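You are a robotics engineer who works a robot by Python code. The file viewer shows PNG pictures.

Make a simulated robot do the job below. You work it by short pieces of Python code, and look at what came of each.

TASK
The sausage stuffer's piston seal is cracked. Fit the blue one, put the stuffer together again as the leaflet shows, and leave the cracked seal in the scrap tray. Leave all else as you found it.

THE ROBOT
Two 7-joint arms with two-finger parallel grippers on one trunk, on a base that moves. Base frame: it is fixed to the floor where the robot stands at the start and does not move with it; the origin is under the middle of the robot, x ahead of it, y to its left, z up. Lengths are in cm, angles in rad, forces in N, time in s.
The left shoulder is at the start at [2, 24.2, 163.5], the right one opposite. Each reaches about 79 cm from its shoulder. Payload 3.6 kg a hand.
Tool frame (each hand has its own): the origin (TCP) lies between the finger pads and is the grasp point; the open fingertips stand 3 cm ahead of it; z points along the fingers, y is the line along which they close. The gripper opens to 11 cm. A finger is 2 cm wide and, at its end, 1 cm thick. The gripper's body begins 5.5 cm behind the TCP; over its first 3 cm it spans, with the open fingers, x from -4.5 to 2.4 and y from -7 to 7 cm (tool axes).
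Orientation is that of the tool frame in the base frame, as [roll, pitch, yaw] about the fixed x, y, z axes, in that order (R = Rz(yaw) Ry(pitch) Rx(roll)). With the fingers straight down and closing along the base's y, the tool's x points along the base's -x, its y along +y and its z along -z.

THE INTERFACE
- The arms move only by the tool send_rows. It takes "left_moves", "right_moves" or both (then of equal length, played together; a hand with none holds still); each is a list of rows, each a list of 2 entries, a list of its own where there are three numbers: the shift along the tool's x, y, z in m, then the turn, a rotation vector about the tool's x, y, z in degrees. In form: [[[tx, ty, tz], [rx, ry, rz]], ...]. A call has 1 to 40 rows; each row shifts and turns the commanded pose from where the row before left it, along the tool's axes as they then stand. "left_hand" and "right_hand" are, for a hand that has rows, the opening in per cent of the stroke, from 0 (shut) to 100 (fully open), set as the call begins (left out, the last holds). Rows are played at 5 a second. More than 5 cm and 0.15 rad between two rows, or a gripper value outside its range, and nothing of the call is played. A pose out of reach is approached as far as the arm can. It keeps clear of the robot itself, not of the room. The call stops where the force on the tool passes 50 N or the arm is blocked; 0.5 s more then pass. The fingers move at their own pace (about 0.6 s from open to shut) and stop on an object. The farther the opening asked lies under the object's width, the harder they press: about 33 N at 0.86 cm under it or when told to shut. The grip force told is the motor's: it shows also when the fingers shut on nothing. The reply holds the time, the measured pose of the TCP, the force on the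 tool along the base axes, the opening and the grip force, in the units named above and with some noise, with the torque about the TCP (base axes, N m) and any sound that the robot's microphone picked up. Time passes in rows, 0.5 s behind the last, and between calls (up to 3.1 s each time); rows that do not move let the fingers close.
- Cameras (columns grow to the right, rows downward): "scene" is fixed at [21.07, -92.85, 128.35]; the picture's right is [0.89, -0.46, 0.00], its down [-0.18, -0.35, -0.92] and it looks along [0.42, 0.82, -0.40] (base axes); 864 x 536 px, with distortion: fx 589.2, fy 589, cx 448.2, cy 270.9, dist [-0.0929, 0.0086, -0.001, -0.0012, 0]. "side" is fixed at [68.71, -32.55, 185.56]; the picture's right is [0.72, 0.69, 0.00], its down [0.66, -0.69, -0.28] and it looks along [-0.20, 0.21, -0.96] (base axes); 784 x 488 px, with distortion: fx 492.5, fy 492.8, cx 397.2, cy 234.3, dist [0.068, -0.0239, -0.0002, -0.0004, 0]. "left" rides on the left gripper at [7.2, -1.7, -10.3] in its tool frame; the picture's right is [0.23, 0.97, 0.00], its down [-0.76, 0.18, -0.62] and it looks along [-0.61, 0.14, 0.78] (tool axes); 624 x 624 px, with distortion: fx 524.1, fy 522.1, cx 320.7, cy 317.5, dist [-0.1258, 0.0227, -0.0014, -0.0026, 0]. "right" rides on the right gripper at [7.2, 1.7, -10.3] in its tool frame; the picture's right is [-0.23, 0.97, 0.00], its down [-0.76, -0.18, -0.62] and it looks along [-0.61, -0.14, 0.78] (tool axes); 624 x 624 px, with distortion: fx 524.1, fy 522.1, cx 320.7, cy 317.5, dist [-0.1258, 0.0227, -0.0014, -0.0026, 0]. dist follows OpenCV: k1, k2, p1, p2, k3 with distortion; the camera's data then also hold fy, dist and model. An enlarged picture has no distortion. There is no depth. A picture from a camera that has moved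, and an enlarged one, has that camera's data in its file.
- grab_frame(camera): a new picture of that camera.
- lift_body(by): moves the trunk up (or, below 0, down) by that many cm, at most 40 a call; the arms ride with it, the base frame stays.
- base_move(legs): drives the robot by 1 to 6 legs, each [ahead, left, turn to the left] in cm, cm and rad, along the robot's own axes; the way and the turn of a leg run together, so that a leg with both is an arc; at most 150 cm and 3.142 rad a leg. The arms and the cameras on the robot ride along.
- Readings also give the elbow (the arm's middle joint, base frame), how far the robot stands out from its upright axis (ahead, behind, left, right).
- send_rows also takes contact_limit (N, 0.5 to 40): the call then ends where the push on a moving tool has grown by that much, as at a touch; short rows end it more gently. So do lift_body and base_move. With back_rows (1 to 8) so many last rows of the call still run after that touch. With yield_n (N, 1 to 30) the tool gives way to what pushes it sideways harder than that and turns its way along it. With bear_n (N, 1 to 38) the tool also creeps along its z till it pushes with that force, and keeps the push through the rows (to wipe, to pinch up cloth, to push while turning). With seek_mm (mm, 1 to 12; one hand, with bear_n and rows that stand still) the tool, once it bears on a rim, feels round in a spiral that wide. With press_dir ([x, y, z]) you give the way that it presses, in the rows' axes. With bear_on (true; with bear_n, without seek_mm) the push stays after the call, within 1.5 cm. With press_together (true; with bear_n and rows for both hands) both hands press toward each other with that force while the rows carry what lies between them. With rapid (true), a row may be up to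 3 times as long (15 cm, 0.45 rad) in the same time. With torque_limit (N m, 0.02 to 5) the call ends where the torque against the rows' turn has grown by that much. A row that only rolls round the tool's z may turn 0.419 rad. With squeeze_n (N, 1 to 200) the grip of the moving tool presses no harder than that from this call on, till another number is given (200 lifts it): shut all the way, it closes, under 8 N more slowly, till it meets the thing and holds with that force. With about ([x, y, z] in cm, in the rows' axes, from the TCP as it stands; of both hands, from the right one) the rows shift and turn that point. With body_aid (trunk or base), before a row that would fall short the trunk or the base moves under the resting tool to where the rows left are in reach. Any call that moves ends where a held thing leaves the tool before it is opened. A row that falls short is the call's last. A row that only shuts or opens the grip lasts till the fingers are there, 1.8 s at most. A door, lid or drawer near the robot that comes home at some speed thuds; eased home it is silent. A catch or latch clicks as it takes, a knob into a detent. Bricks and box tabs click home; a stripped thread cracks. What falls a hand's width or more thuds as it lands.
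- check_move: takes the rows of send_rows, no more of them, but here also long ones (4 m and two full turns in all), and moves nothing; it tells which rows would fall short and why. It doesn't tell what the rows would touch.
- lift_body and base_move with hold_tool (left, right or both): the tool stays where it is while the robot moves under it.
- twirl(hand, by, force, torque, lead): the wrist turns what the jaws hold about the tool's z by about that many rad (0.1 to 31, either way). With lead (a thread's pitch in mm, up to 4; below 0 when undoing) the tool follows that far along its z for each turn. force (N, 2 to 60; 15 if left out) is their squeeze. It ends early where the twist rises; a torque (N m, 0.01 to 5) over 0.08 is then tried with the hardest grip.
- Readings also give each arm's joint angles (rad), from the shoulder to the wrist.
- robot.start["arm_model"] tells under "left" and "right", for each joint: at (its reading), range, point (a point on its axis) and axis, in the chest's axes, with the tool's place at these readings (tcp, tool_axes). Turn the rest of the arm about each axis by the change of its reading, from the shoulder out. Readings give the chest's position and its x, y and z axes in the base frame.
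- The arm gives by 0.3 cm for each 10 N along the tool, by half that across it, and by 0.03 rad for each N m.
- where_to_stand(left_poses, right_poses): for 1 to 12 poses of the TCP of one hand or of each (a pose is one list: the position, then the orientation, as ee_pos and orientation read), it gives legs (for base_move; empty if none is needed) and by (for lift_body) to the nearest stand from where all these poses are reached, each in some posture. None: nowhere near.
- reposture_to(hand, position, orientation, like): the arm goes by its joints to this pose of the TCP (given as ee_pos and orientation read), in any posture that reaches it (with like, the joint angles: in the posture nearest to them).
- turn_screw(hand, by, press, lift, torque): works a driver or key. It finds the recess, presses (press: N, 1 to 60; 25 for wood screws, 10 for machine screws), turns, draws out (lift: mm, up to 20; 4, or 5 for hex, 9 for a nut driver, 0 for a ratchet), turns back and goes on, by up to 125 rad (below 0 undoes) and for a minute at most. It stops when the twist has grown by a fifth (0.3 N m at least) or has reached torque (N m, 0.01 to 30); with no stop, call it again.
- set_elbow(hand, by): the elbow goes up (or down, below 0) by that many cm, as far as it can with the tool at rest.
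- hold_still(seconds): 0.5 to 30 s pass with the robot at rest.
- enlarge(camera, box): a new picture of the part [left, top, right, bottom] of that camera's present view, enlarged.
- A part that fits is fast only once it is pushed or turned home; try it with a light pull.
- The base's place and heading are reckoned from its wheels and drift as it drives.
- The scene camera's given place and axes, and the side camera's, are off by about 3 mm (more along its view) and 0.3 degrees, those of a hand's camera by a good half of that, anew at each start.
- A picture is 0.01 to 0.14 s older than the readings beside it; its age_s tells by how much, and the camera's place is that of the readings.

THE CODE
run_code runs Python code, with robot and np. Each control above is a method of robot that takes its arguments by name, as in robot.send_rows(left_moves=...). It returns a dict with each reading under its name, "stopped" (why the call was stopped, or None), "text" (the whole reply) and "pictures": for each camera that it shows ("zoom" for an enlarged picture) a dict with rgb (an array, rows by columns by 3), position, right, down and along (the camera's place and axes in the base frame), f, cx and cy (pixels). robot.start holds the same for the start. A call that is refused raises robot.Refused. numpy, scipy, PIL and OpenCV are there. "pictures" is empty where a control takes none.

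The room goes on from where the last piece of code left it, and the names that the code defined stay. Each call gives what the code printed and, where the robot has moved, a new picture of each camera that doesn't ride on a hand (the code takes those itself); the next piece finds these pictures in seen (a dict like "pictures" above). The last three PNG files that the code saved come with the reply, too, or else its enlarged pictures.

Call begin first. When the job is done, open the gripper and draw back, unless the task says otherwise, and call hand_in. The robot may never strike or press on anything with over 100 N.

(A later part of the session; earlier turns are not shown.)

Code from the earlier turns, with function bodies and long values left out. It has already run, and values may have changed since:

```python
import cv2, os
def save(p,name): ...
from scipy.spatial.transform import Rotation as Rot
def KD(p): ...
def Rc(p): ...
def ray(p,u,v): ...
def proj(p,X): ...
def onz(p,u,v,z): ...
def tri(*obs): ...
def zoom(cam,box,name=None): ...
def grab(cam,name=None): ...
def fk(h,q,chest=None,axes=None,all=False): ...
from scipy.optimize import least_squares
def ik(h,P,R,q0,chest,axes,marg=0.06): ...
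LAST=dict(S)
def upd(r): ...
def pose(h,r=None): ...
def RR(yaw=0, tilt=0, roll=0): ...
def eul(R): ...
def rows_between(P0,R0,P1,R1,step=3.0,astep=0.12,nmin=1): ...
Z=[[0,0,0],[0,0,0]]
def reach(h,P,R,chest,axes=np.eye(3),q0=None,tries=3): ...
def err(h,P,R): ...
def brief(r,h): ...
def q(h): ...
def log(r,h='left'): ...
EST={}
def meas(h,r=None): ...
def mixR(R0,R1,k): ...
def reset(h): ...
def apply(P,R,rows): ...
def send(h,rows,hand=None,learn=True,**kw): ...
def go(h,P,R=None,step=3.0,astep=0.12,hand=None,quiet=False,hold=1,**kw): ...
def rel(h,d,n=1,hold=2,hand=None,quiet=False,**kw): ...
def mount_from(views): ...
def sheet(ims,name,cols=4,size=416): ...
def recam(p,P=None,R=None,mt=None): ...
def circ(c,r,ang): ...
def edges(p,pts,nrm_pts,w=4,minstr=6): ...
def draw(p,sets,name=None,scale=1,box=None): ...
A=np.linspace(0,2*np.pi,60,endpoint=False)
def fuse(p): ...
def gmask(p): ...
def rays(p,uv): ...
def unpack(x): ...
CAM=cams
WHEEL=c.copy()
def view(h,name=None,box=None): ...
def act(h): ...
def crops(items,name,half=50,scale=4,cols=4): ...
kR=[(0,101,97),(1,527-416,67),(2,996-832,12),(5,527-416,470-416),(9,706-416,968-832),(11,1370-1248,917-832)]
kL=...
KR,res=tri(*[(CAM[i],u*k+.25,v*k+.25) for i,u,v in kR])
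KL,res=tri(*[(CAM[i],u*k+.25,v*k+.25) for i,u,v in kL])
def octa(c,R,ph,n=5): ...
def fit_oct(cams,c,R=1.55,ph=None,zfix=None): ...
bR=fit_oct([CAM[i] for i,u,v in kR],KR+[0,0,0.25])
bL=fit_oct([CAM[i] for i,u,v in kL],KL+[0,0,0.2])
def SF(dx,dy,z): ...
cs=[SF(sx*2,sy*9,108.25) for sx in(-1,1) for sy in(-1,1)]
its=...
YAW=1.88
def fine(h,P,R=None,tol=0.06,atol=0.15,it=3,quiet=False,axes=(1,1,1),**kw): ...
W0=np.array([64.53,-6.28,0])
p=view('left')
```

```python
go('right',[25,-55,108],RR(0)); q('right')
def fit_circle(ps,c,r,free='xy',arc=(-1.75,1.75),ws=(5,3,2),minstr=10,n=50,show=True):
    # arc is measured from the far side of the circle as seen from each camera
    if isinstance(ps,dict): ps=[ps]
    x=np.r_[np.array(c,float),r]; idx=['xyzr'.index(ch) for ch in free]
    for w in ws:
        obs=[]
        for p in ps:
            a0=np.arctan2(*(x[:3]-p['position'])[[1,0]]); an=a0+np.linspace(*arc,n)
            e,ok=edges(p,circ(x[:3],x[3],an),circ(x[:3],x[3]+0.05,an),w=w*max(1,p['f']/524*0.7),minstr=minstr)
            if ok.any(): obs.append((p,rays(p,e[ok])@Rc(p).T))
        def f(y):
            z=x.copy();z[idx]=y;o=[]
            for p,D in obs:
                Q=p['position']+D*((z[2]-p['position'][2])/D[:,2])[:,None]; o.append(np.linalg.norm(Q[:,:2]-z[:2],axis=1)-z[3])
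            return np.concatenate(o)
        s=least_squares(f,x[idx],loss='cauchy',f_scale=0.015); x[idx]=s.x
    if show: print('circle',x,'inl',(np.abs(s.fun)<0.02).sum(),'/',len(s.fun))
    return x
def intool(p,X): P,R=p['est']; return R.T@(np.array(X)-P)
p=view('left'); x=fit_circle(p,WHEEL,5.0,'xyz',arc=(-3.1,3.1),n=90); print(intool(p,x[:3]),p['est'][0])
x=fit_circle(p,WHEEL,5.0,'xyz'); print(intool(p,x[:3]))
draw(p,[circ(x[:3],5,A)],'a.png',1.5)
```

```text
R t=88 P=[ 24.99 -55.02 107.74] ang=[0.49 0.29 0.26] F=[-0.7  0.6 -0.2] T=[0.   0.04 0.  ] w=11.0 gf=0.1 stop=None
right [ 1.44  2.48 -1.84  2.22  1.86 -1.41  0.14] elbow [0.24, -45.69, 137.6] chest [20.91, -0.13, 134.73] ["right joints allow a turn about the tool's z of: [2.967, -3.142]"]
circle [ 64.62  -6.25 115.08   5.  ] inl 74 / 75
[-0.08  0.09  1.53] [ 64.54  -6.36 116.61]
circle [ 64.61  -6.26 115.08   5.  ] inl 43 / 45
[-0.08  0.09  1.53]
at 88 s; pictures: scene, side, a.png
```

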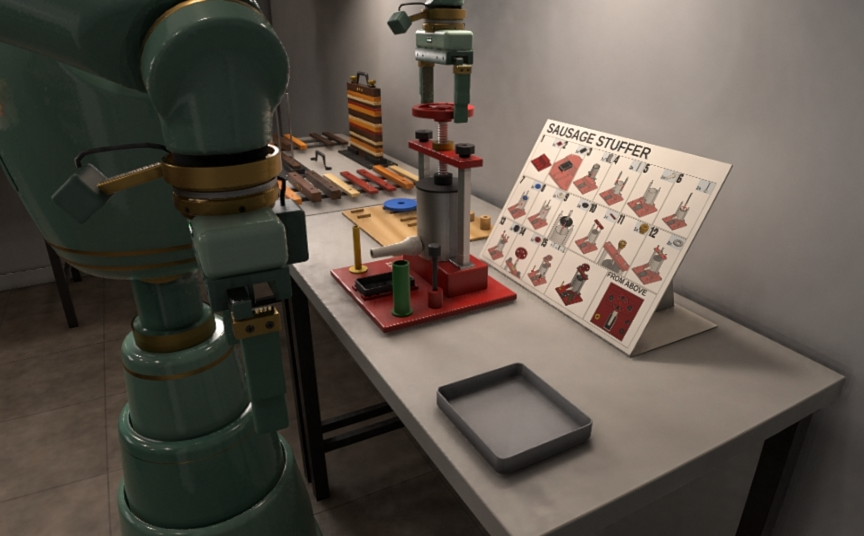

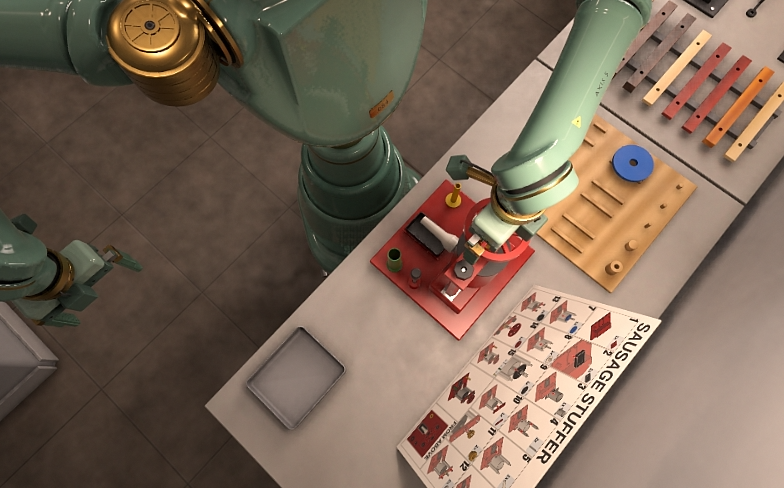

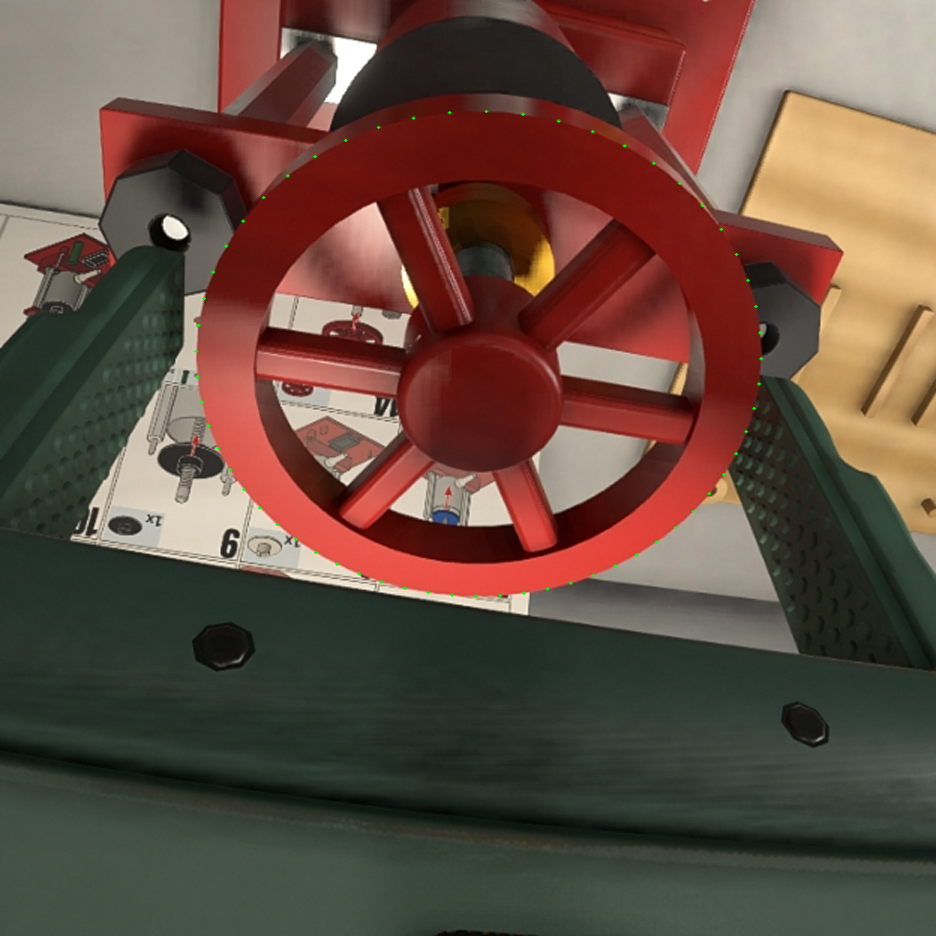

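```python
rel('left',[0.05,0.09,0],hold=2,learn=False)
p=view('left'); x=fit_circle(p,x[:3],5.0,'xyz'); print(intool(p,x[:3]),p['est'][0])
r=send('left',[Z]*8,hand=0,squeeze_n=15); brief(r,'left')
r=send('left',[Z]*4); brief(r,'left')
pW=view('left','a.png'); x=fit_circle(pW,x[:3],5.0,'xyz'); print(intool(pW,x[:3]),pW['est'][0])
z0=zoom('scene',[405,85,495,195],'b.png')
rel('left',[0,0,0.6],n=6,hold=4,contact_limit=6,learn=False)
z1=zoom('scene',[405,85,495,195],'c.png')
```

```text
L t=89 P=[ 64.49  -6.27 116.49] ang=[ 0.38  0.11 -0.09] F=[-0.14  0.1  -0.2 ] T=[ 0.04 -0.01  0.  ] w=11.02 gf=0.1 stop=None
circle [ 64.59  -6.28 115.09   5.  ] inl 48 / 50
[-0.1  -0.02  1.47] [ 64.49  -6.27 116.56]
L t=92 P=[ 64.49  -6.2  116.69] ang=[ 0.21  0.23 -0.09] F=[ 0.6  -0.27 -0.11] T=[-0.12 -0.03 -0.01] w=9.98 gf=13.4 stop=None
L t=93 P=[ 64.49  -6.2  116.69] ang=[ 0.21  0.23 -0.09] F=[ 0.24 -0.93 -0.13] T=[-0.09 -0.05  0.  ] w=9.98 gf=13.2 stop=None
circle [ 64.49  -6.26 115.15   5.  ] inl 45 / 48
[-0.04 -0.01  1.47] [ 64.46  -6.25 116.62]
L t=95 P=[ 64.64  -6.11 116.57] ang=[ 0.38  0.17 -0.15] F=[ 0.7  0.1 -7. ] T=[0.04 0.01 0.01] w=9.98 gf=13.2 stop=stopped in row 5 (left hand): the force on the tool changed by as much as was asked; the commanded pose now lies on the row's line, as far along as the tool got
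    stopped in row 5 (left hand): the force on the tool changed by as much as was asked; the commanded pose now lies on the row's line, as far along as the tool got
at 95 s; pictures: scene, side, a.png, b.png, c.png
```

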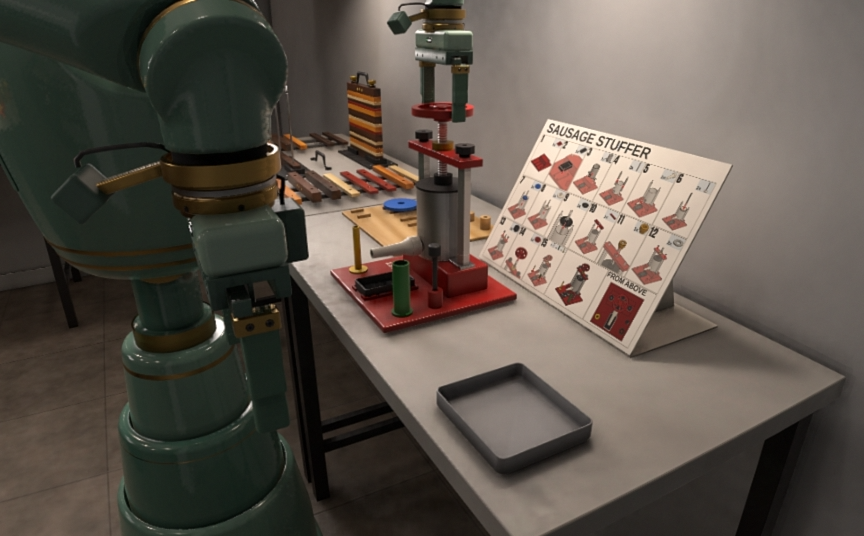

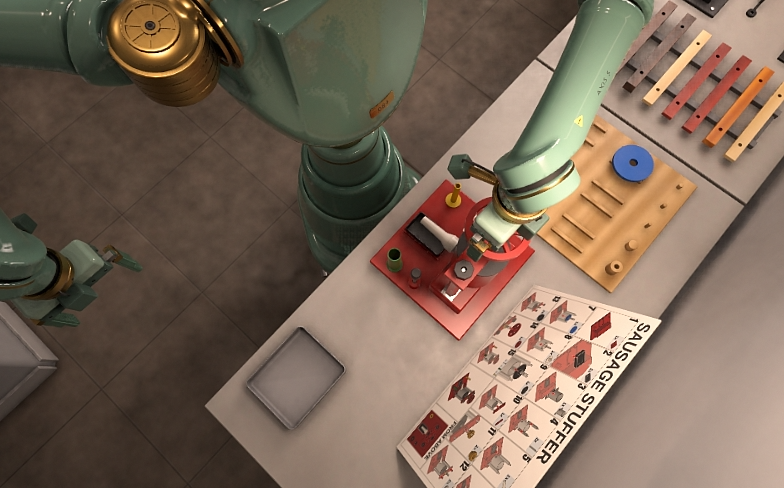

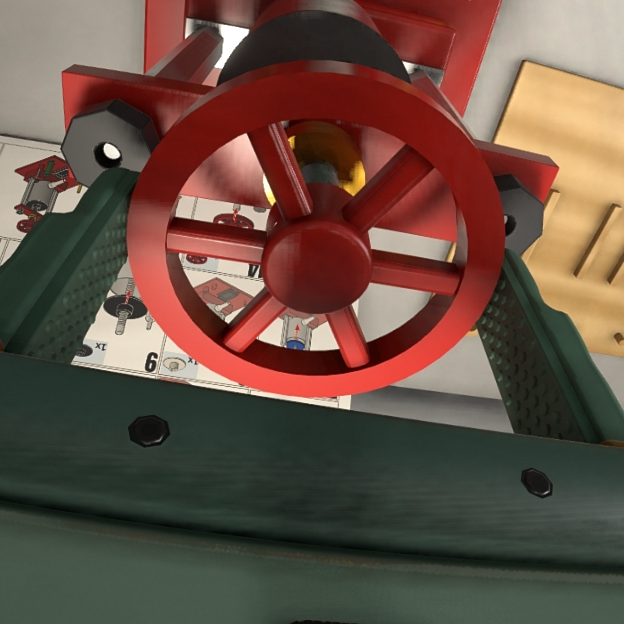

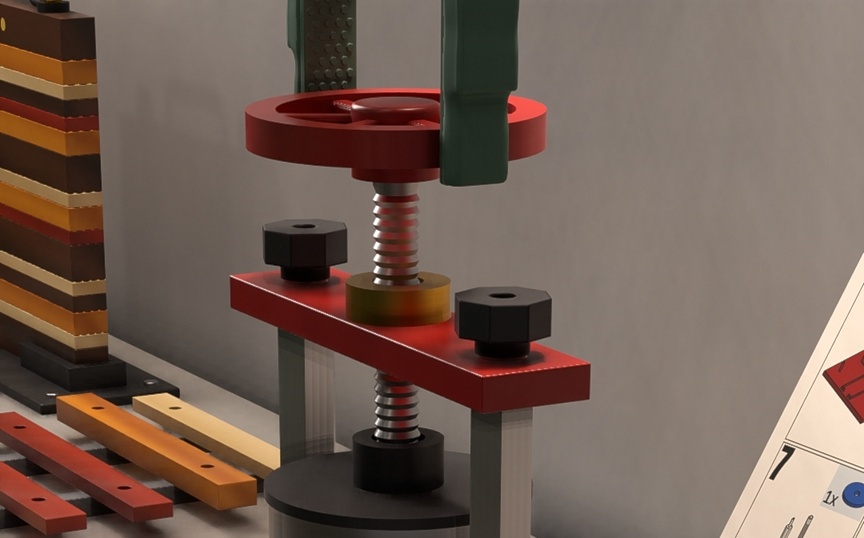

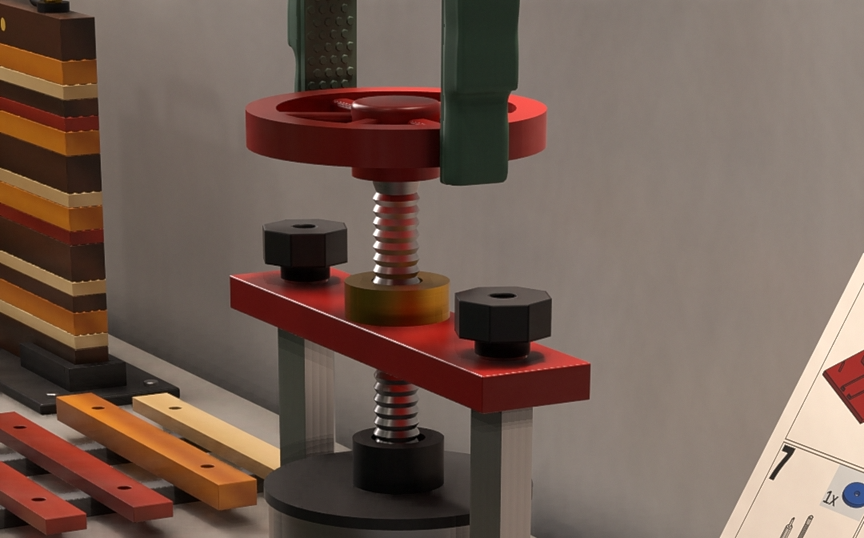

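```python
def shift(a,b,box):
    x0,y0,x1,y1=box; A_=cv2.cvtColor(np.asarray(a['rgb']),cv2.COLOR_RGB2GRAY).astype(np.float32);B_=cv2.cvtColor(np.asarray(b['rgb']),cv2.COLOR_RGB2GRAY).astype(np.float32)
    Wm=np.array([[1,0,x0],[0,1,y0]],np.float32)
    cc,Wm=cv2.findTransformECC(A_[y0:y1,x0:x1],B_,Wm,cv2.MOTION_TRANSLATION,(3,100,1e-6),None,3)
    return np.array([Wm[0,2]-x0,Wm[1,2]-y0]),round(cc,3)
BX=dict(wheel=(240,85,345,175),rod=(370,192,422,270),rodlow=(370,385,422,425),bush=(340,265,450,330),knob=(450,280,560,365),lid=(260,425,470,535))
for k,b in BX.items(): print(k,shift(z0,z1,b))
r=upd(robot.hold_still(seconds=1)); brief(r,'left')
```

```text
wheel (array([ 0.33, -1.21], dtype=float32), 0.999)
rod (array([-0.01, -1.18], dtype=float32), 0.997)
rodlow (array([-0.44, -1.22], dtype=float32), 0.984)
bush (array([-0.44, -0.58], dtype=float32), 0.989)
knob (array([ 0.  , -0.02], dtype=float32), 1.0)
lid (array([-0.2 , -0.49], dtype=float32), 0.993)
L t=96 P=[ 64.59  -6.2  116.49] ang=[ 0.38  0.17 -0.15] F=[-0.2   0.18 -6.24] T=[0.   0.03 0.03] w=9.98 gf=12.7 stop=None
at 96 s; pictures: scene, side
```

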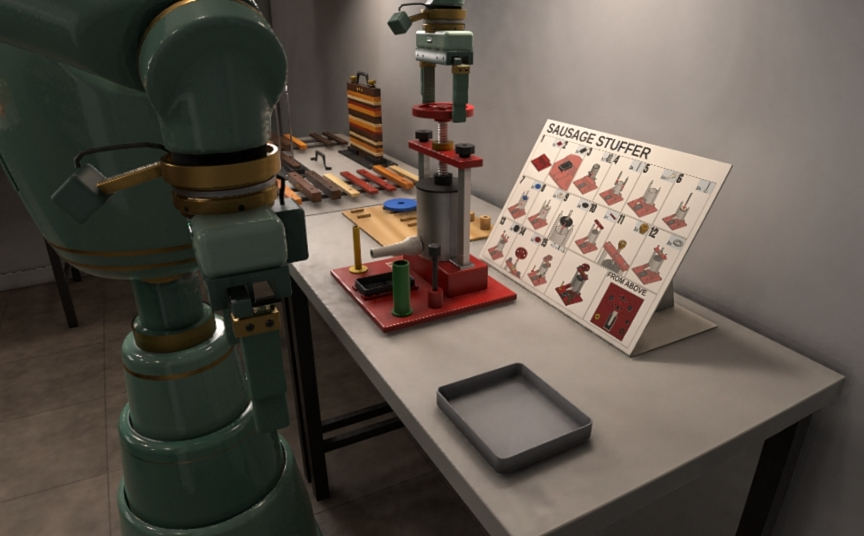

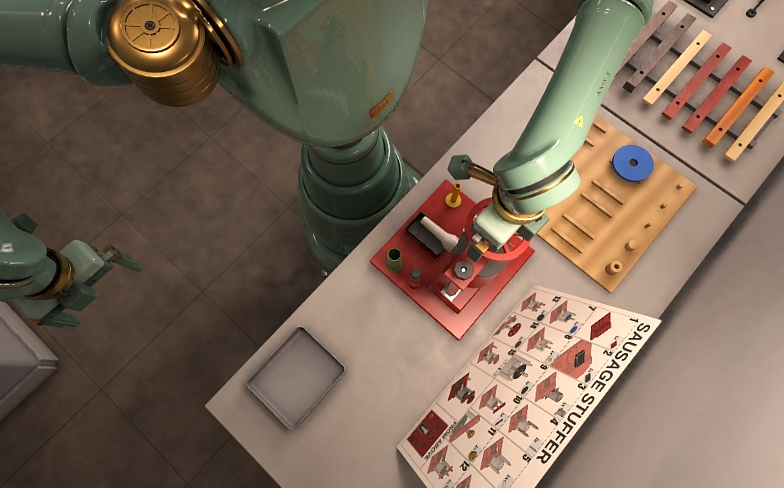

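```python
for i in range(3):
    r=rel('left',[0,0,0.15],n=3,hold=4,contact_limit=5,learn=False)
    z2=zoom('scene',[405,85,495,195],'c.png')
    for k,b in BX.items():
        try: print('  ',k,shift(z0,z2,b))
        except Exception as e: print(k,'x')
    if abs(r.get('left_mean force',r['left_contact_force'])[2])>12: break
```

```text
L t=97 P=[ 64.71  -6.15 116.83] ang=[ 0.38  0.17 -0.15] F=[-0.19  0.23 -6.29] T=[0.01 0.   0.  ] w=9.98 gf=13.0 stop=None
   wheel (array([ 3.03, -6.67], dtype=float32), 0.998)
   rod (array([ 2.68, -6.34], dtype=float32), 0.996)
   rodlow (array([ 2.05, -6.12], dtype=float32), 0.926)
   bush (array([ 1.14, -0.22], dtype=float32), 0.817)
   knob (array([ 0.02, -0.01], dtype=float32), 1.0)
   lid (array([0.25, 0.37], dtype=float32), 0.957)
L t=99 P=[ 64.63  -6.18 116.93] ang=[ 0.38  0.17 -0.15] F=[ 0.07  0.02 -6.58] T=[-0.01 -0.01 -0.01] w=9.98 gf=12.9 stop=None
   wheel (array([  1.81, -12.  ], dtype=float32), 0.998)
   rod (array([1.58, 0.61], dtype=float32), 0.985)
   rodlow (array([0.96, 0.37], dtype=float32), 0.985)
   bush (array([1.21, 0.41], dtype=float32), 0.986)
   knob (array([ 0.01, -0.03], dtype=float32), 1.0)
   lid (array([0.24, 0.18], dtype=float32), 0.998)
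L t=100 P=[ 64.64  -6.1  117.11] ang=[ 0.38  0.17 -0.15] F=[ 0.1  -0.04 -6.55] T=[ 0.02  0.01 -0.02] w=9.98 gf=12.6 stop=None
   wheel (array([  2.76, -15.13], dtype=float32), 0.996)
   rod (array([ 2.66, -2.4 ], dtype=float32), 0.986)
   rodlow (array([ 1.97, -2.38], dtype=float32), 0.963)
   bush (array([ 1.61, -1.  ], dtype=float32), 0.929)
   knob (array([0.02, 0.03], dtype=float32), 0.998)
   lid (array([ 0.2 , -0.59], dtype=float32), 0.957)
at 100 s; pictures: scene, side, c.png
```

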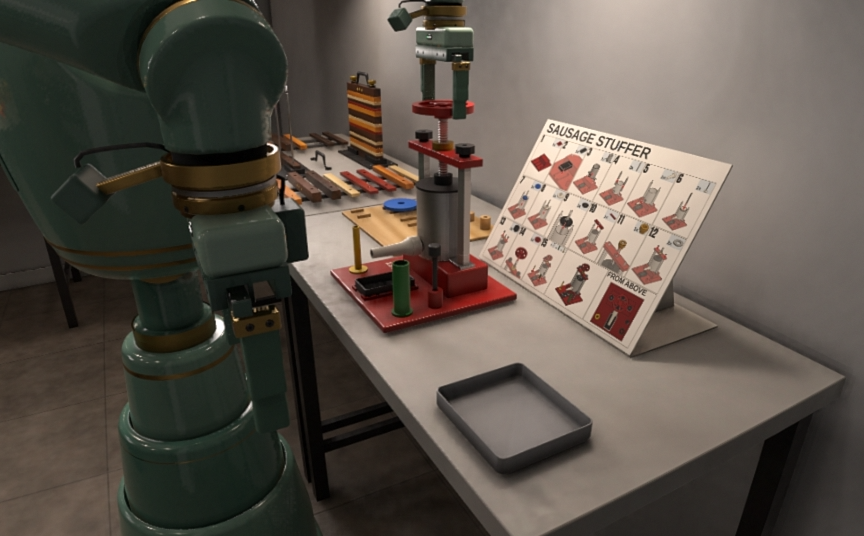

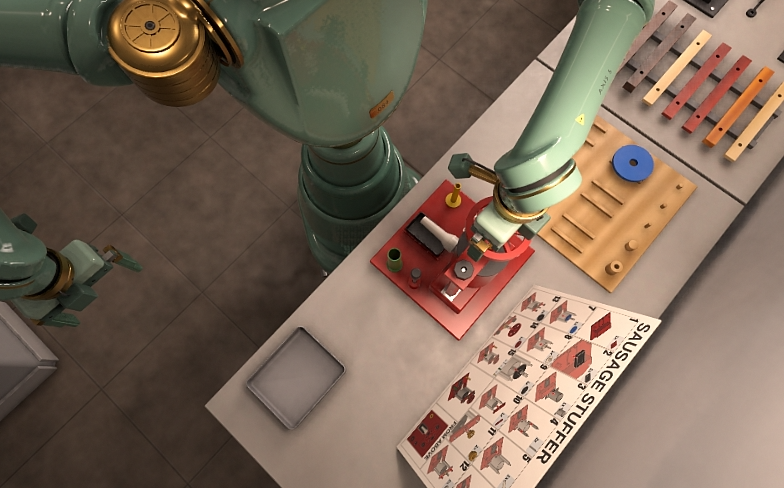

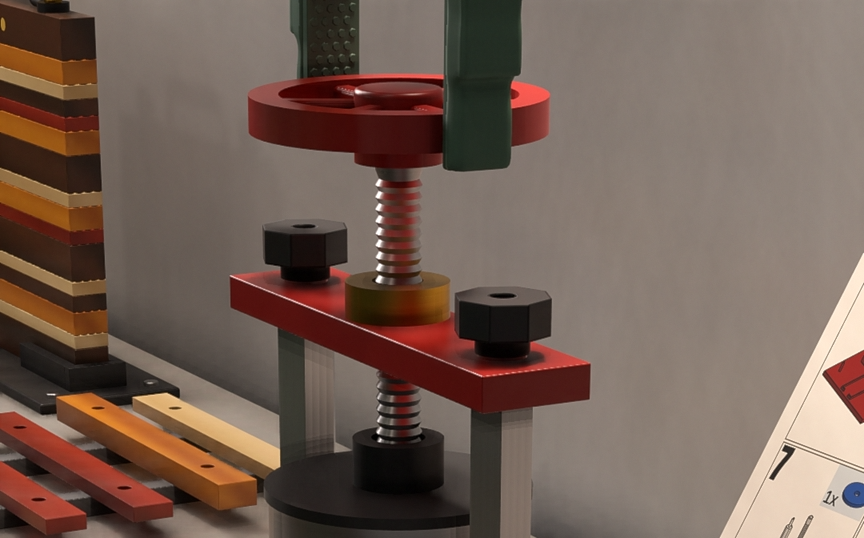

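```python
r=rel('left',[0,0,-0.55],n=5,hold=4,learn=False)
r=rel('left',[0,0,-0.12],n=2,hold=4,learn=False)
ch=np.array(LAST['chest position']);ax=LAST['chest axes']
AX=np.array([64.54,-6.27,0])
for yaw in (15,30,45):
  for tilt in (90,75):
    for roll in (0,180):
        R=RR(yaw,tilt,roll); P=AX+[0,0,111.3]-2*R[:,2]
        out=[]
        for q0 in ([0.3,0.8,-0.5,1.9,0.5,-0.5,0.5],LAST['right_joint angles'],[0.3,0.8,-0.5,1.9,-0.5,0.5,-2]):
            qq,e=ik('right',P,R,q0,ch,ax); out.append((round(e,2),qq,fk('right',qq,ch,ax,True)[2][3]))
        print(yaw,tilt,roll)
        for o in out: print('    ',*o)
```

```text
L t=102 P=[ 64.66  -6.19 116.65] ang=[ 0.32  0.06 -0.03] F=[ 0.21 -0.68 -4.66] T=[-0.03 -0.02  0.  ] w=9.98 gf=12.8 stop=None
L t=104 P=[ 64.61  -6.2  116.64] ang=[ 0.38  0.11 -0.15] F=[-0.07 -0.6  -2.56] T=[-0.03 -0.07 -0.03] w=9.98 gf=13.4 stop=None
15 90 0
     0.0 [-0.14  0.06 -0.5   2.13 -0.47 -0.5   0.65] [ 19.7  -24.9  103.47]
     0.0 [ 1.16  0.56 -1.99  2.13  1.85  1.82 -1.85] [ 47.26 -38.69 121.39]
     0.0 [-0.29 -0.33 -0.25  2.13  0.43 -0.42 -0.59] [ 15.84 -13.5  106.08]
15 90 180
     0.0 [ 0.64  0.61 -1.41  2.13 -0.48 -1.38 -1.22] [ 38.34 -40.02 112.44]
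     0.0 [ 0.78  0.62 -1.57  2.13  1.86  1.5   1.18] [ 40.95 -40.27 114.72]
     0.0 [-0.04  0.22 -0.63  2.13 -0.62 -0.65 -2.14] [ 22.57 -29.32 103.72]
15 75 0
     0.0 [ 0.03  0.16 -0.61  2.25 -0.08 -1.09  0.74] [ 24.76 -27.54 103.55]
     0.0 [ 1.33  0.56 -1.99  2.25  2.27  1.79 -1.88] [ 49.17 -38.7  125.8 ]
     9.9 [ 0.21  0.62 -0.57  2.15 -2.8   0.61 -2.94] [ 29.5  -41.14 109.08]
15 75 180
     0.0 [ 0.81  0.62 -1.44  2.25  0.04 -1.57 -1.3 ] [ 41.7  -40.25 115.41]
     0.0 [ 1.05  0.62 -1.7   2.25  2.25  1.68  1.07] [ 45.39 -40.29 119.97]
     0.0 [ 0.11  0.25 -0.69  2.25 -0.1  -1.15 -2.23] [ 26.93 -30.38 104.19]
30 90 0
     0.0 [-0.03  0.31 -0.5   2.14  0.07 -0.41  0.36] [ 23.02 -32.46 104.39]
     0.0 [ 0.81  0.78 -1.55  2.14  1.97  1.04 -1.67] [ 39.63 -44.28 117.34]
     0.0 [-0.14  0.07 -0.32  2.14  0.64 -0.49 -0.34] [ 19.94 -25.67 103.48]
30 90 180
     0.0 [ 0.67  0.77 -1.38  2.14 -0.63 -0.93 -1.24] [ 37.38 -44.02 115.14]
     0.0 [ 0.76  0.78 -1.48  2.14  1.99  1.    1.45] [ 38.77 -44.23 116.48]
     0.0 [ 0.11  0.5  -0.71  2.14 -0.39 -0.49 -2.11] [ 26.84 -37.62 106.57]
30 75 0
     0.0 [ 0.14  0.41 -0.61  2.25  0.27 -0.93  0.63] [ 28.02 -35.37 105.8 ]
     0.0 [ 1.47  0.69 -2.13  2.25  2.35  1.31 -1.6 ] [ 47.9  -42.35 129.57]
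     5.42 [ 0.32  0.69 -0.68  2.16 -2.8   0.61 -2.94] [ 31.66 -42.84 110.98]
30 75 180
     0.0 [ 0.89  0.79 -1.47  2.25 -0.05 -1.09 -1.46] [ 40.76 -44.6  118.92]
     0.0 [ 1.02  0.8  -1.63  2.25  2.46  1.13  1.2 ] [ 42.49 -44.66 121.24]
     0.0 [ 0.34  0.6  -0.85  2.25  0.12 -0.95 -2.13] [ 32.35 -40.3  109.45]
45 90 0
     0.0 [ 0.2   0.63 -0.69  2.07  0.35 -0.19  0.34] [ 29.1  -41.35 109.11]
     0.0 [ 1.31  0.81 -2.07  2.07  1.77  0.94 -1.11] [ 44.51 -45.31 126.34]
     0.0 [ 0.1   0.52 -0.54  2.07  0.92 -0.29 -0.27] [ 26.89 -38.43 106.97]
45 90 180
     0.0 [ 0.68  0.86 -1.31  2.07 -0.94 -0.47 -1.1 ] [ 36.67 -46.3  117.16]
     0.0 [ 0.52  0.83 -1.12  2.07  2.11  0.35  1.65] [ 34.51 -45.53 114.78]
     0.0 [ 0.31  0.72 -0.84  2.07 -0.36 -0.2  -2.01] [ 31.16 -43.36 111.21]
45 75 0
     0.0 [ 0.34  0.69 -0.74  2.18  0.59 -0.65  0.48] [ 32.25 -42.6  111.03]
     0.0 [ 1.56  0.8  -2.19  2.18  2.29  0.82 -1.32] [ 46.05 -45.09 131.63]
     0.97 [ 0.42  0.75 -0.81  2.16 -2.8   0.57 -2.94] [ 33.42 -44.14 112.83]
45 75 180
     0.0 [ 0.03  0.11 -0.21  2.18  1.05 -1.13  2.93] [ 25.29 -27.25 103.56]
     0.0 [ 1.02  0.91 -1.55  2.18  2.69  0.61  1.27] [ 40.48 -47.23 122.65]
     0.0 [ 0.64  0.85 -1.11  2.18  0.21 -0.57 -2.13] [ 36.43 -46.08 116.7 ]
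at 104 s; pictures: scene, side
```

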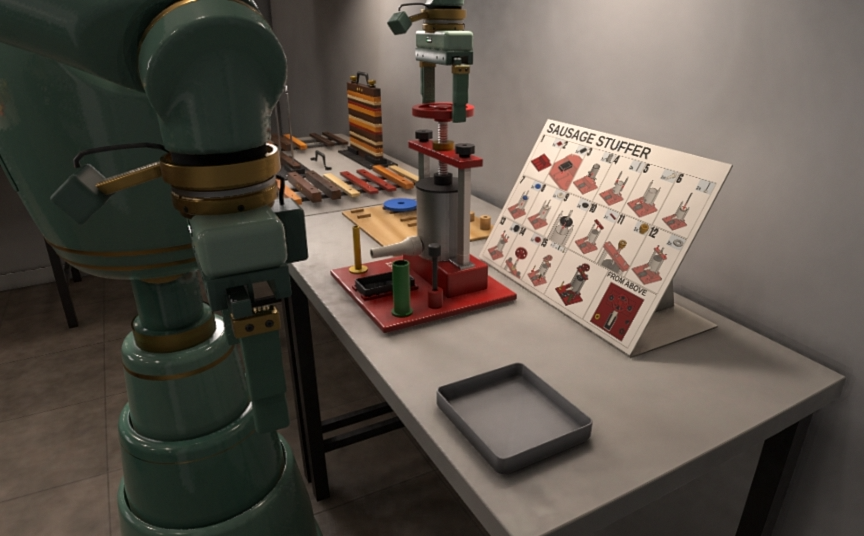

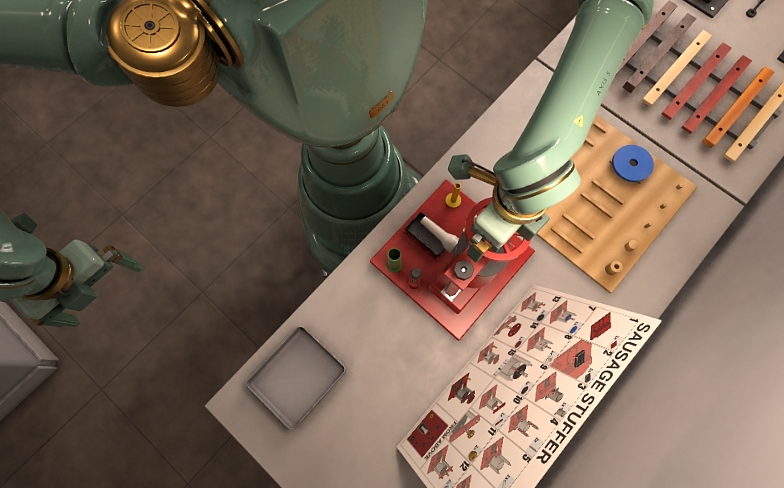

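```python
r=send('left',[Z]*4,hand=100); brief(r,'left')
def chk(h,P,R,**k):
    E=EST[h]; rows=rows_between(E['P'],E['R'],np.array(P,float),R,**k); t=robot.check_move(**{h+'_moves':rows})['text']; print(t); return t
RH=RR(30,90,0)
chk('right',[42,-46,110],RR(10,35))
go('right',[42,-46,110],RR(10,35)); q('right')
chk('right',[54,-32,111.3],RH)
```

```text
L t=105 P=[ 64.6   -6.1  116.63] ang=[ 0.38  0.11 -0.15] F=[ 0.33 -0.17 -0.32] T=[-0.01 -0.04  0.01] w=10.99 gf=0.1 stop=None
every row is in reach
R t=107 P=[ 41.92 -46.08 110.1 ] ang=[  0.09 -35.24  10.  ] F=[ 0.8  0.  -0.9] T=[0.01 0.02 0.01] w=11.0 gf=0.0 stop=None
right [ 1.8   2.37 -2.08  2.4   1.52 -0.96  0.13] elbow [2.36, -47.42, 130.79] chest [20.65, -0.19, 136.27] ["right joints allow a turn about the tool's z of: [2.793, -3.142]"]
every row is in reach
at 107 s; pictures: scene, side
```

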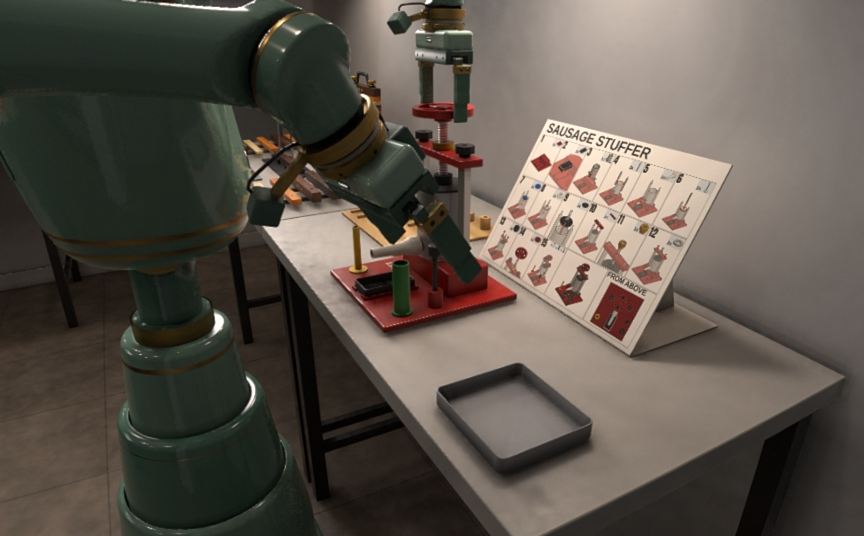

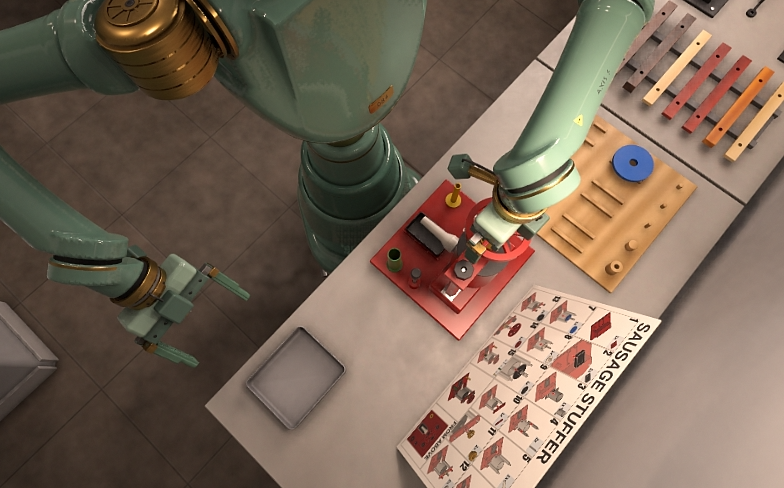

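```python
rel('left',[0,0,5],n=3)
go('right',[54,-32,111.3],RH,hand=30); q('right')
d=RH[:,2]
chk('right',AX+[0,0,111.3]-12*d,RH)
```

```text
L t=108 P=[ 64.62  -6.02 121.52] ang=[ 0.38  0.11 -0.15] F=[-0.09  0.31  0.24] T=[ 0.01 -0.01 -0.03] w=10.99 gf=0.2 stop=None
R t=111 P=[ 53.9  -31.95 111.16] ang=[ 150.15  -89.73 -120.13] F=[ 0.  -0.4  0. ] T=[ 0.04 -0.02  0.  ] w=3.28 gf=0.0 stop=None
right [ 1.55  1.56 -2.54  2.17  1.1   1.01 -0.65] elbow [24.56, -55.31, 132.86] chest [20.86, -0.05, 135.4] ["right joints allow a turn about the tool's z of: [3.665, -2.269]"]
every row is in reach
at 111 s; pictures: scene, side
```

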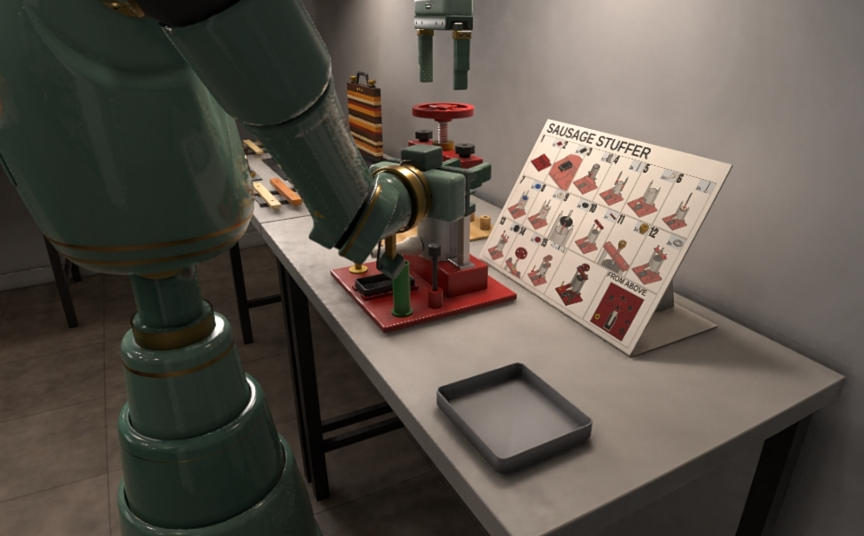

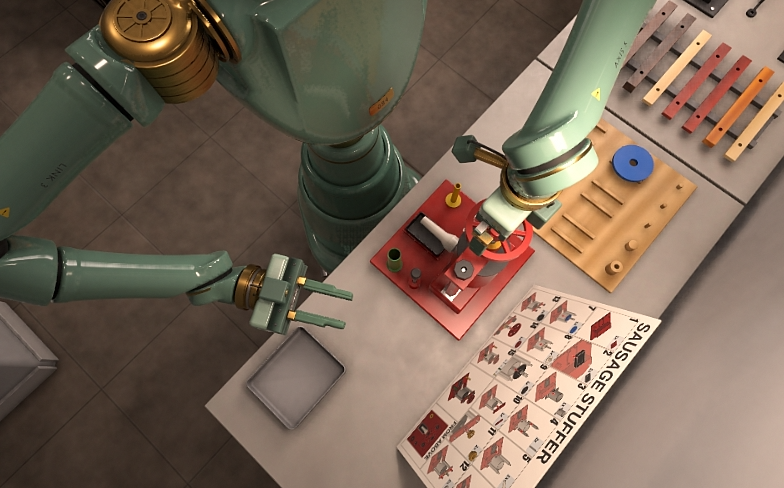

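```python
go('right',AX+[0,0,111.3]-12*d,RH); q('right')
pr=view('right'); draw(pr,[circ(WHEEL-[0,0,1.3],5,A),[AX+[0,0,z] for z in np.arange(104,114,1.)],np.array(cs)],'a.png',1.5)
RV=[pr]
```

```text
R t=113 P=[ 54.31 -12.18 111.39] ang=[ 145.79  -89.78 -115.83] F=[ 0.3  0.3 -0.5] T=[ 0.01 -0.02 -0.01] w=3.28 gf=0.1 stop=None
right [ 1.02  0.94 -2.05  2.35  1.62  1.39 -1.6 ] elbow [39.12, -47.99, 122.81] chest [20.88, 0.01, 135.53] ["right joints allow a turn about the tool's z of: [4.538, -1.396]"]
at 113 s; pictures: scene, side, a.png
```

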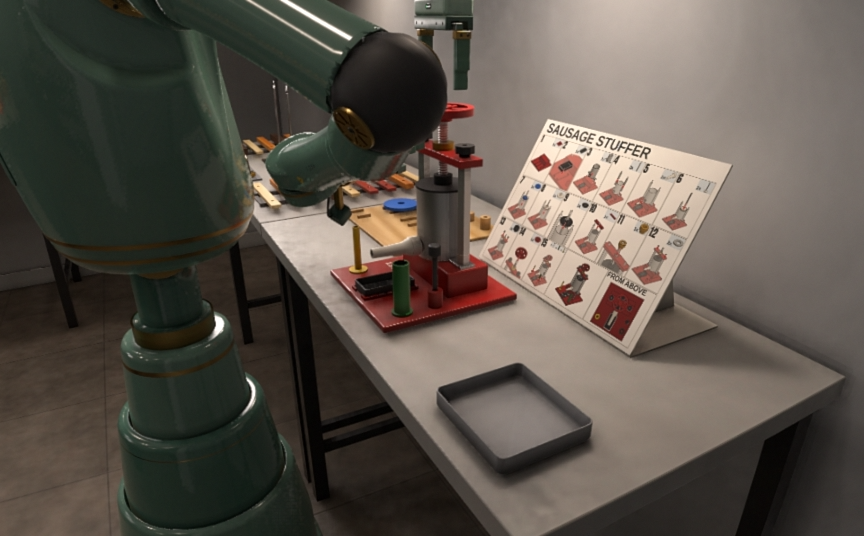

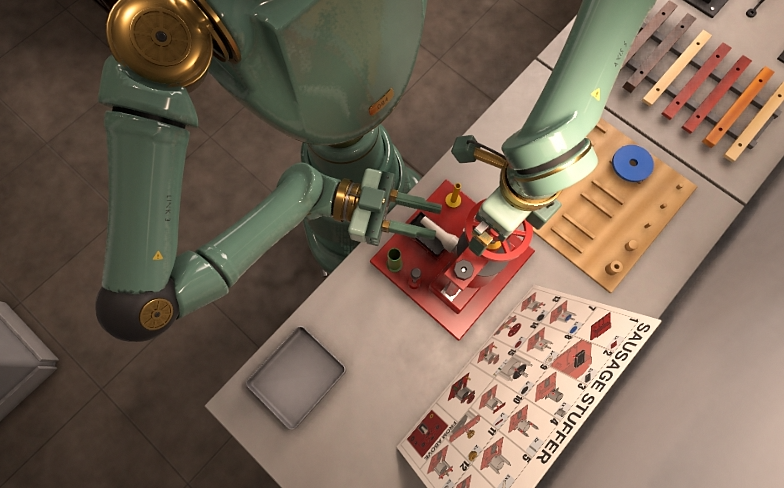

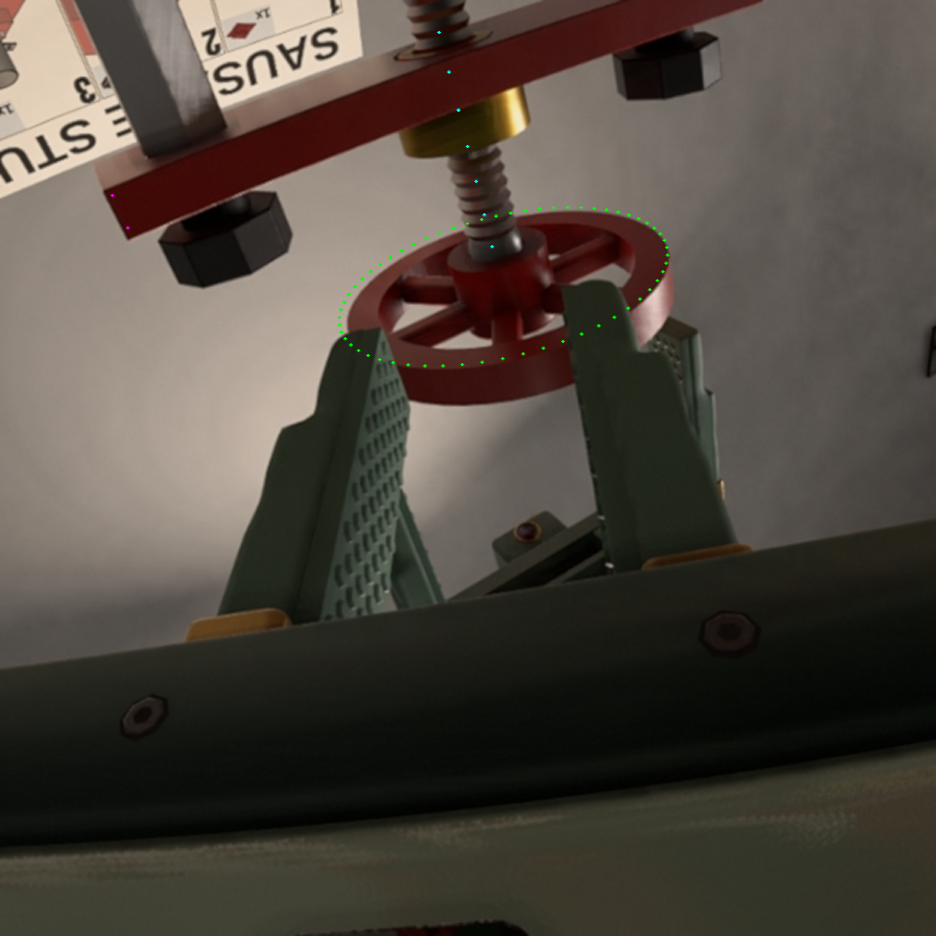

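```python
go('right',AX+[0,0,111.25]-6*d,RH,step=2); RV.append(view('right'))
r=upd(robot.set_elbow(hand='right',by=-10)); brief(r,'right'); q('right')
fine('right',AX+[0,0,111.25]-6*d,RH,atol=0.5,tol=0.1)
rel('right',3.9*d,n=4,contact_limit=4); q('right')
pr=view('right'); RV.append(pr); print(intool(pr,AX+[0,0,111.25]))
draw(pr,[circ(WHEEL-[0,0,1.3],5,A),[AX+[0,0,z] for z in np.arange(104,114,1.)],np.array(cs)],'a.png',1.5)
zoom('scene',[385,85,495,195],'b.png')
```

```text
R t=114 P=[ 59.21  -9.28 111.28] ang=[-91.82 -89.73 121.79] F=[-0.5  0.6 -0.4] T=[ 0.01 -0.01  0.01] w=3.28 gf=0.1 stop=None
R t=116 P=[ 59.16  -9.29 111.27] ang=[-65.69 -89.67  95.78] F=[-0.6  0.2 -0.6] T=[ 0.01 -0.04  0.03] w=3.28 gf=0.0 stop=None
right [ 0.34  0.81 -1.12  2.23  1.99  0.79 -1.8 ] elbow [30.9, -44.94, 113.53] chest [20.79, -0.11, 135.41] []
fine right at [ 59.37  -9.2  111.31] err [-0.02 -0.07 -0.06] [ 0.16  0.03 -0.15] n 1
R t=118 P=[ 62.93  -7.2  111.33] ang=[-75.21 -89.9  105.17] F=[0.69 0.06 0.33] T=[ 0.   -0.02  0.01] w=3.28 gf=0.0 stop=None
right [ 0.45  0.72 -1.14  2.12  2.08  0.77 -1.83] elbow [33.67, -42.75, 112.83] chest [20.83, -0.12, 135.4] ["right joints allow a turn about the tool's z of: [5.76, -1.396]"]
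[0.08 0.01 1.94]
at 118 s; pictures: scene, side, a.png, b.png
```

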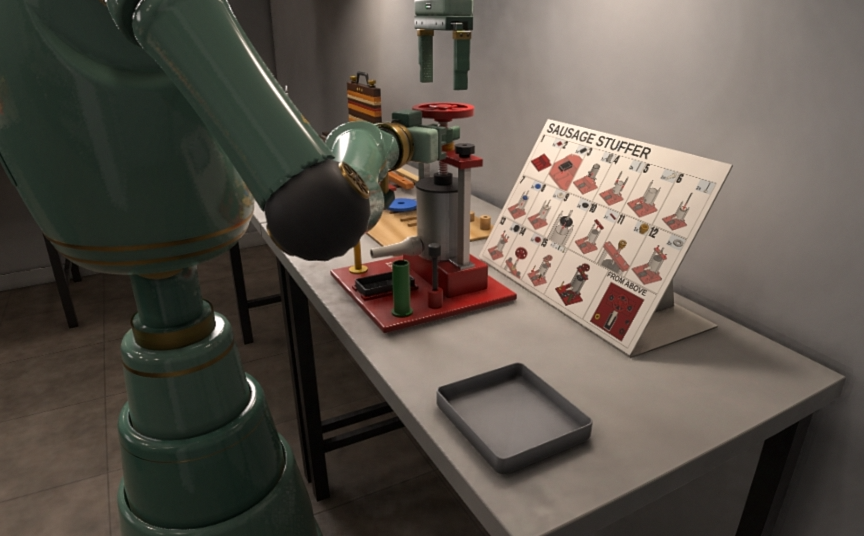

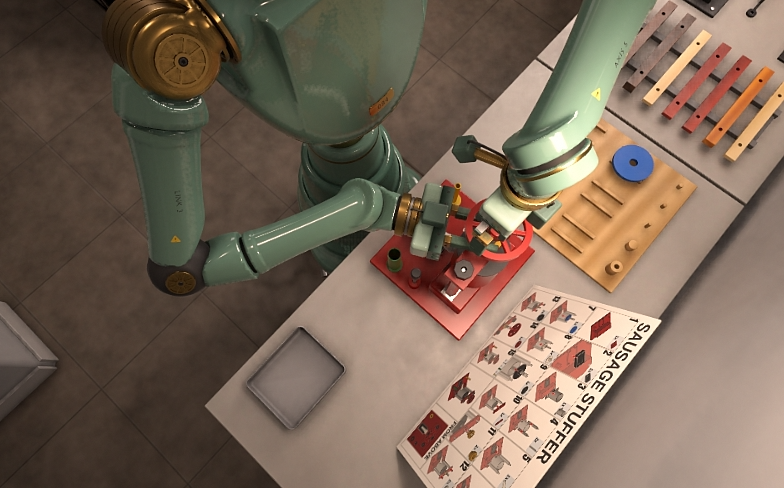

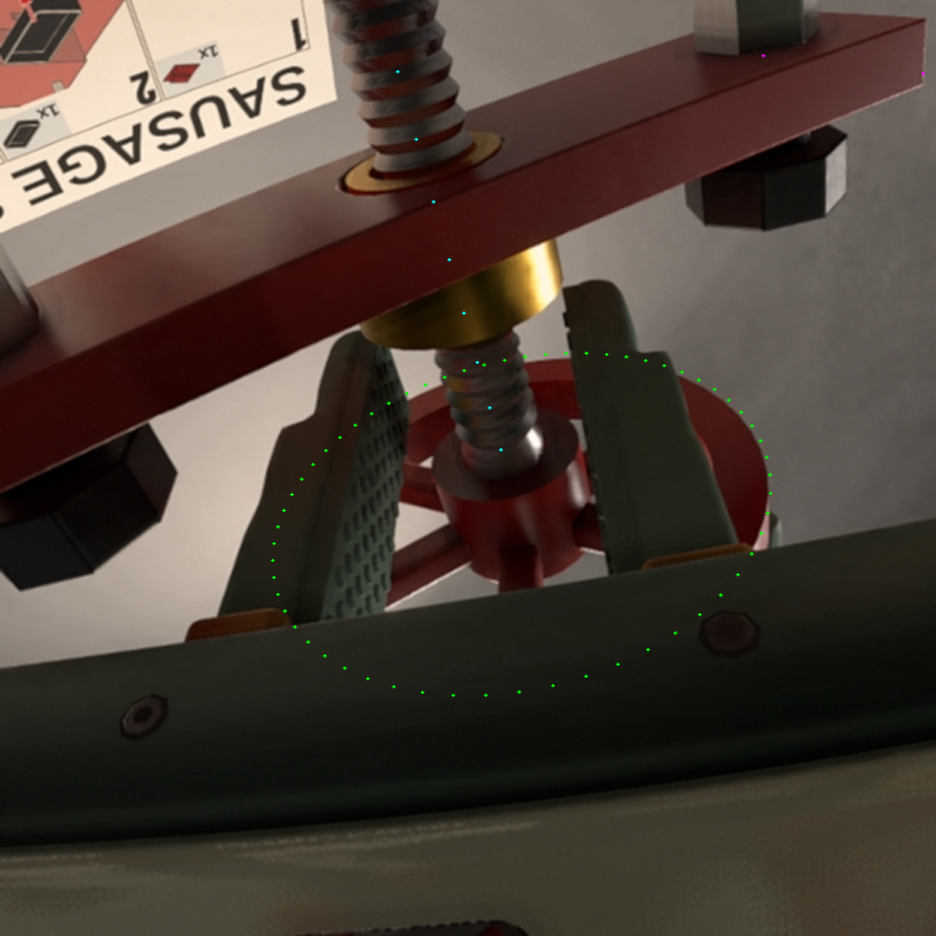

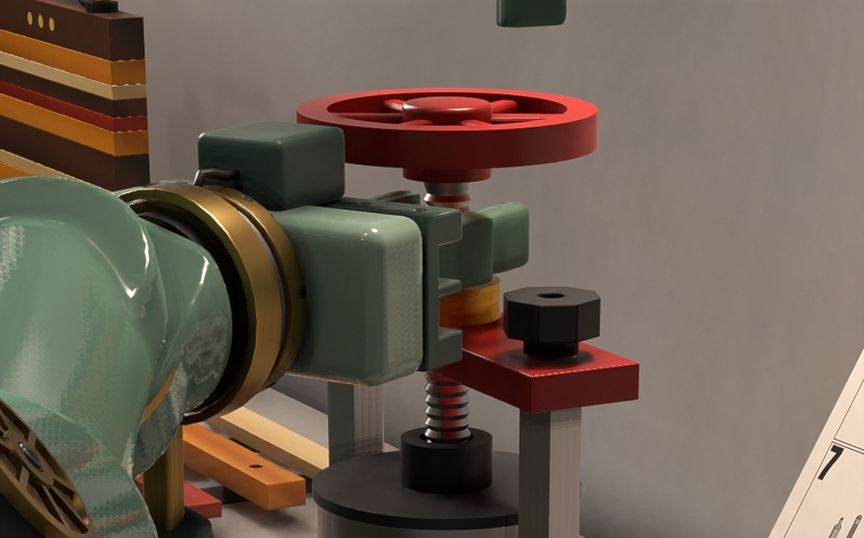

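```python
r=send('right',[Z]*6,hand=0,squeeze_n=15); brief(r,'right')
r=send('right',[Z]*4,hand=0,squeeze_n=200); brief(r,'right')
ROD_GRIP=(EST['right']['P'].copy(),EST['right']['R'].copy())
def centre_on(h,c,r,ztool,free='xyz',it=3,tol=0.05,xt=0,yt=0,**kw):
    # bring the circle's centre to (xt,yt,ztool) of the tool frame
    for k in range(it+1):
        p=view(h); x=fit_circle(p,c,r,free,show=False,**kw); c=x[:3]; t=intool(p,c); e=t-[xt,yt,ztool]
        print('  circle',x,'in tool',t)
        if np.linalg.norm(e[:2])<tol and abs(e[2])<2*tol or k==it: break
        rel(h,p['est'][1]@e,n=max(1,int(np.ceil(np.linalg.norm(e)/1.0))),quiet=True,learn=False,contact_limit=6)
    return p,x
go('left',[64.56,-6.26,119],RR(0))
p,x=centre_on('left',[64.56,-6.26,115.1],5.0,3.9,it=1)
rel('left',[0,0,-2.4],n=3,contact_limit=5)
p,x=centre_on('left',x[:3],5.0,1.5)
draw(p,[circ(x[:3],5,A)],'a.png',1.5); brief(LAST,'right')
```

```text
R t=121 P=[ 62.87  -7.13 111.12] ang=[-44.9  -89.78  74.98] F=[0.   0.16 0.16] T=[ 0.01 -0.02 -0.04] w=1.55 gf=13.1 stop=None
R t=122 P=[ 62.9   -7.14 111.12] ang=[-23.18 -89.61  53.15] F=[-0.31 -0.02 -0.14] T=[0.   0.06 0.04] w=1.56 gf=32.9 stop=None
L t=122 P=[ 64.51  -6.21 119.26] ang=[-0.32 -0.17 -0.03] F=[0.3 0.5 0.9] T=[-0.02  0.02  0.02] w=10.99 gf=0.1 stop=None
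  circle [ 64.71  -6.16 115.17   5.  ] in tool [-0.13  0.14  4.08]
  circle [ 64.72  -6.24 115.09   5.  ] in tool [ 0.03 -0.04  3.91]
L t=124 P=[ 64.81  -6.3  116.57] ang=[-0.32 -0.17 -0.03] F=[0.29 0.08 0.24] T=[-0.02 -0.01  0.05] w=10.99 gf=0.0 stop=None
  circle [ 64.75  -6.2  115.11   5.  ] in tool [0.04 0.11 1.42]
  circle [ 64.72  -6.2  115.12   5.  ] in tool [-0.08  0.02  1.59]
  circle [ 64.74  -6.22 115.14   5.  ] in tool [-0.06  0.01  1.43]
  circle [ 64.7   -6.08 115.11   5.  ] in tool [-0.04 -0.11  1.47]
R t=127 P=[ 62.91  -7.15 111.12] ang=[-18.77 -89.78  48.85] F=[-0.26  0.45  0.11] T=[0.02 0.03 0.02] w=1.56 gf=33.4 stop=None
at 127 s; pictures: scene, side, a.png
```

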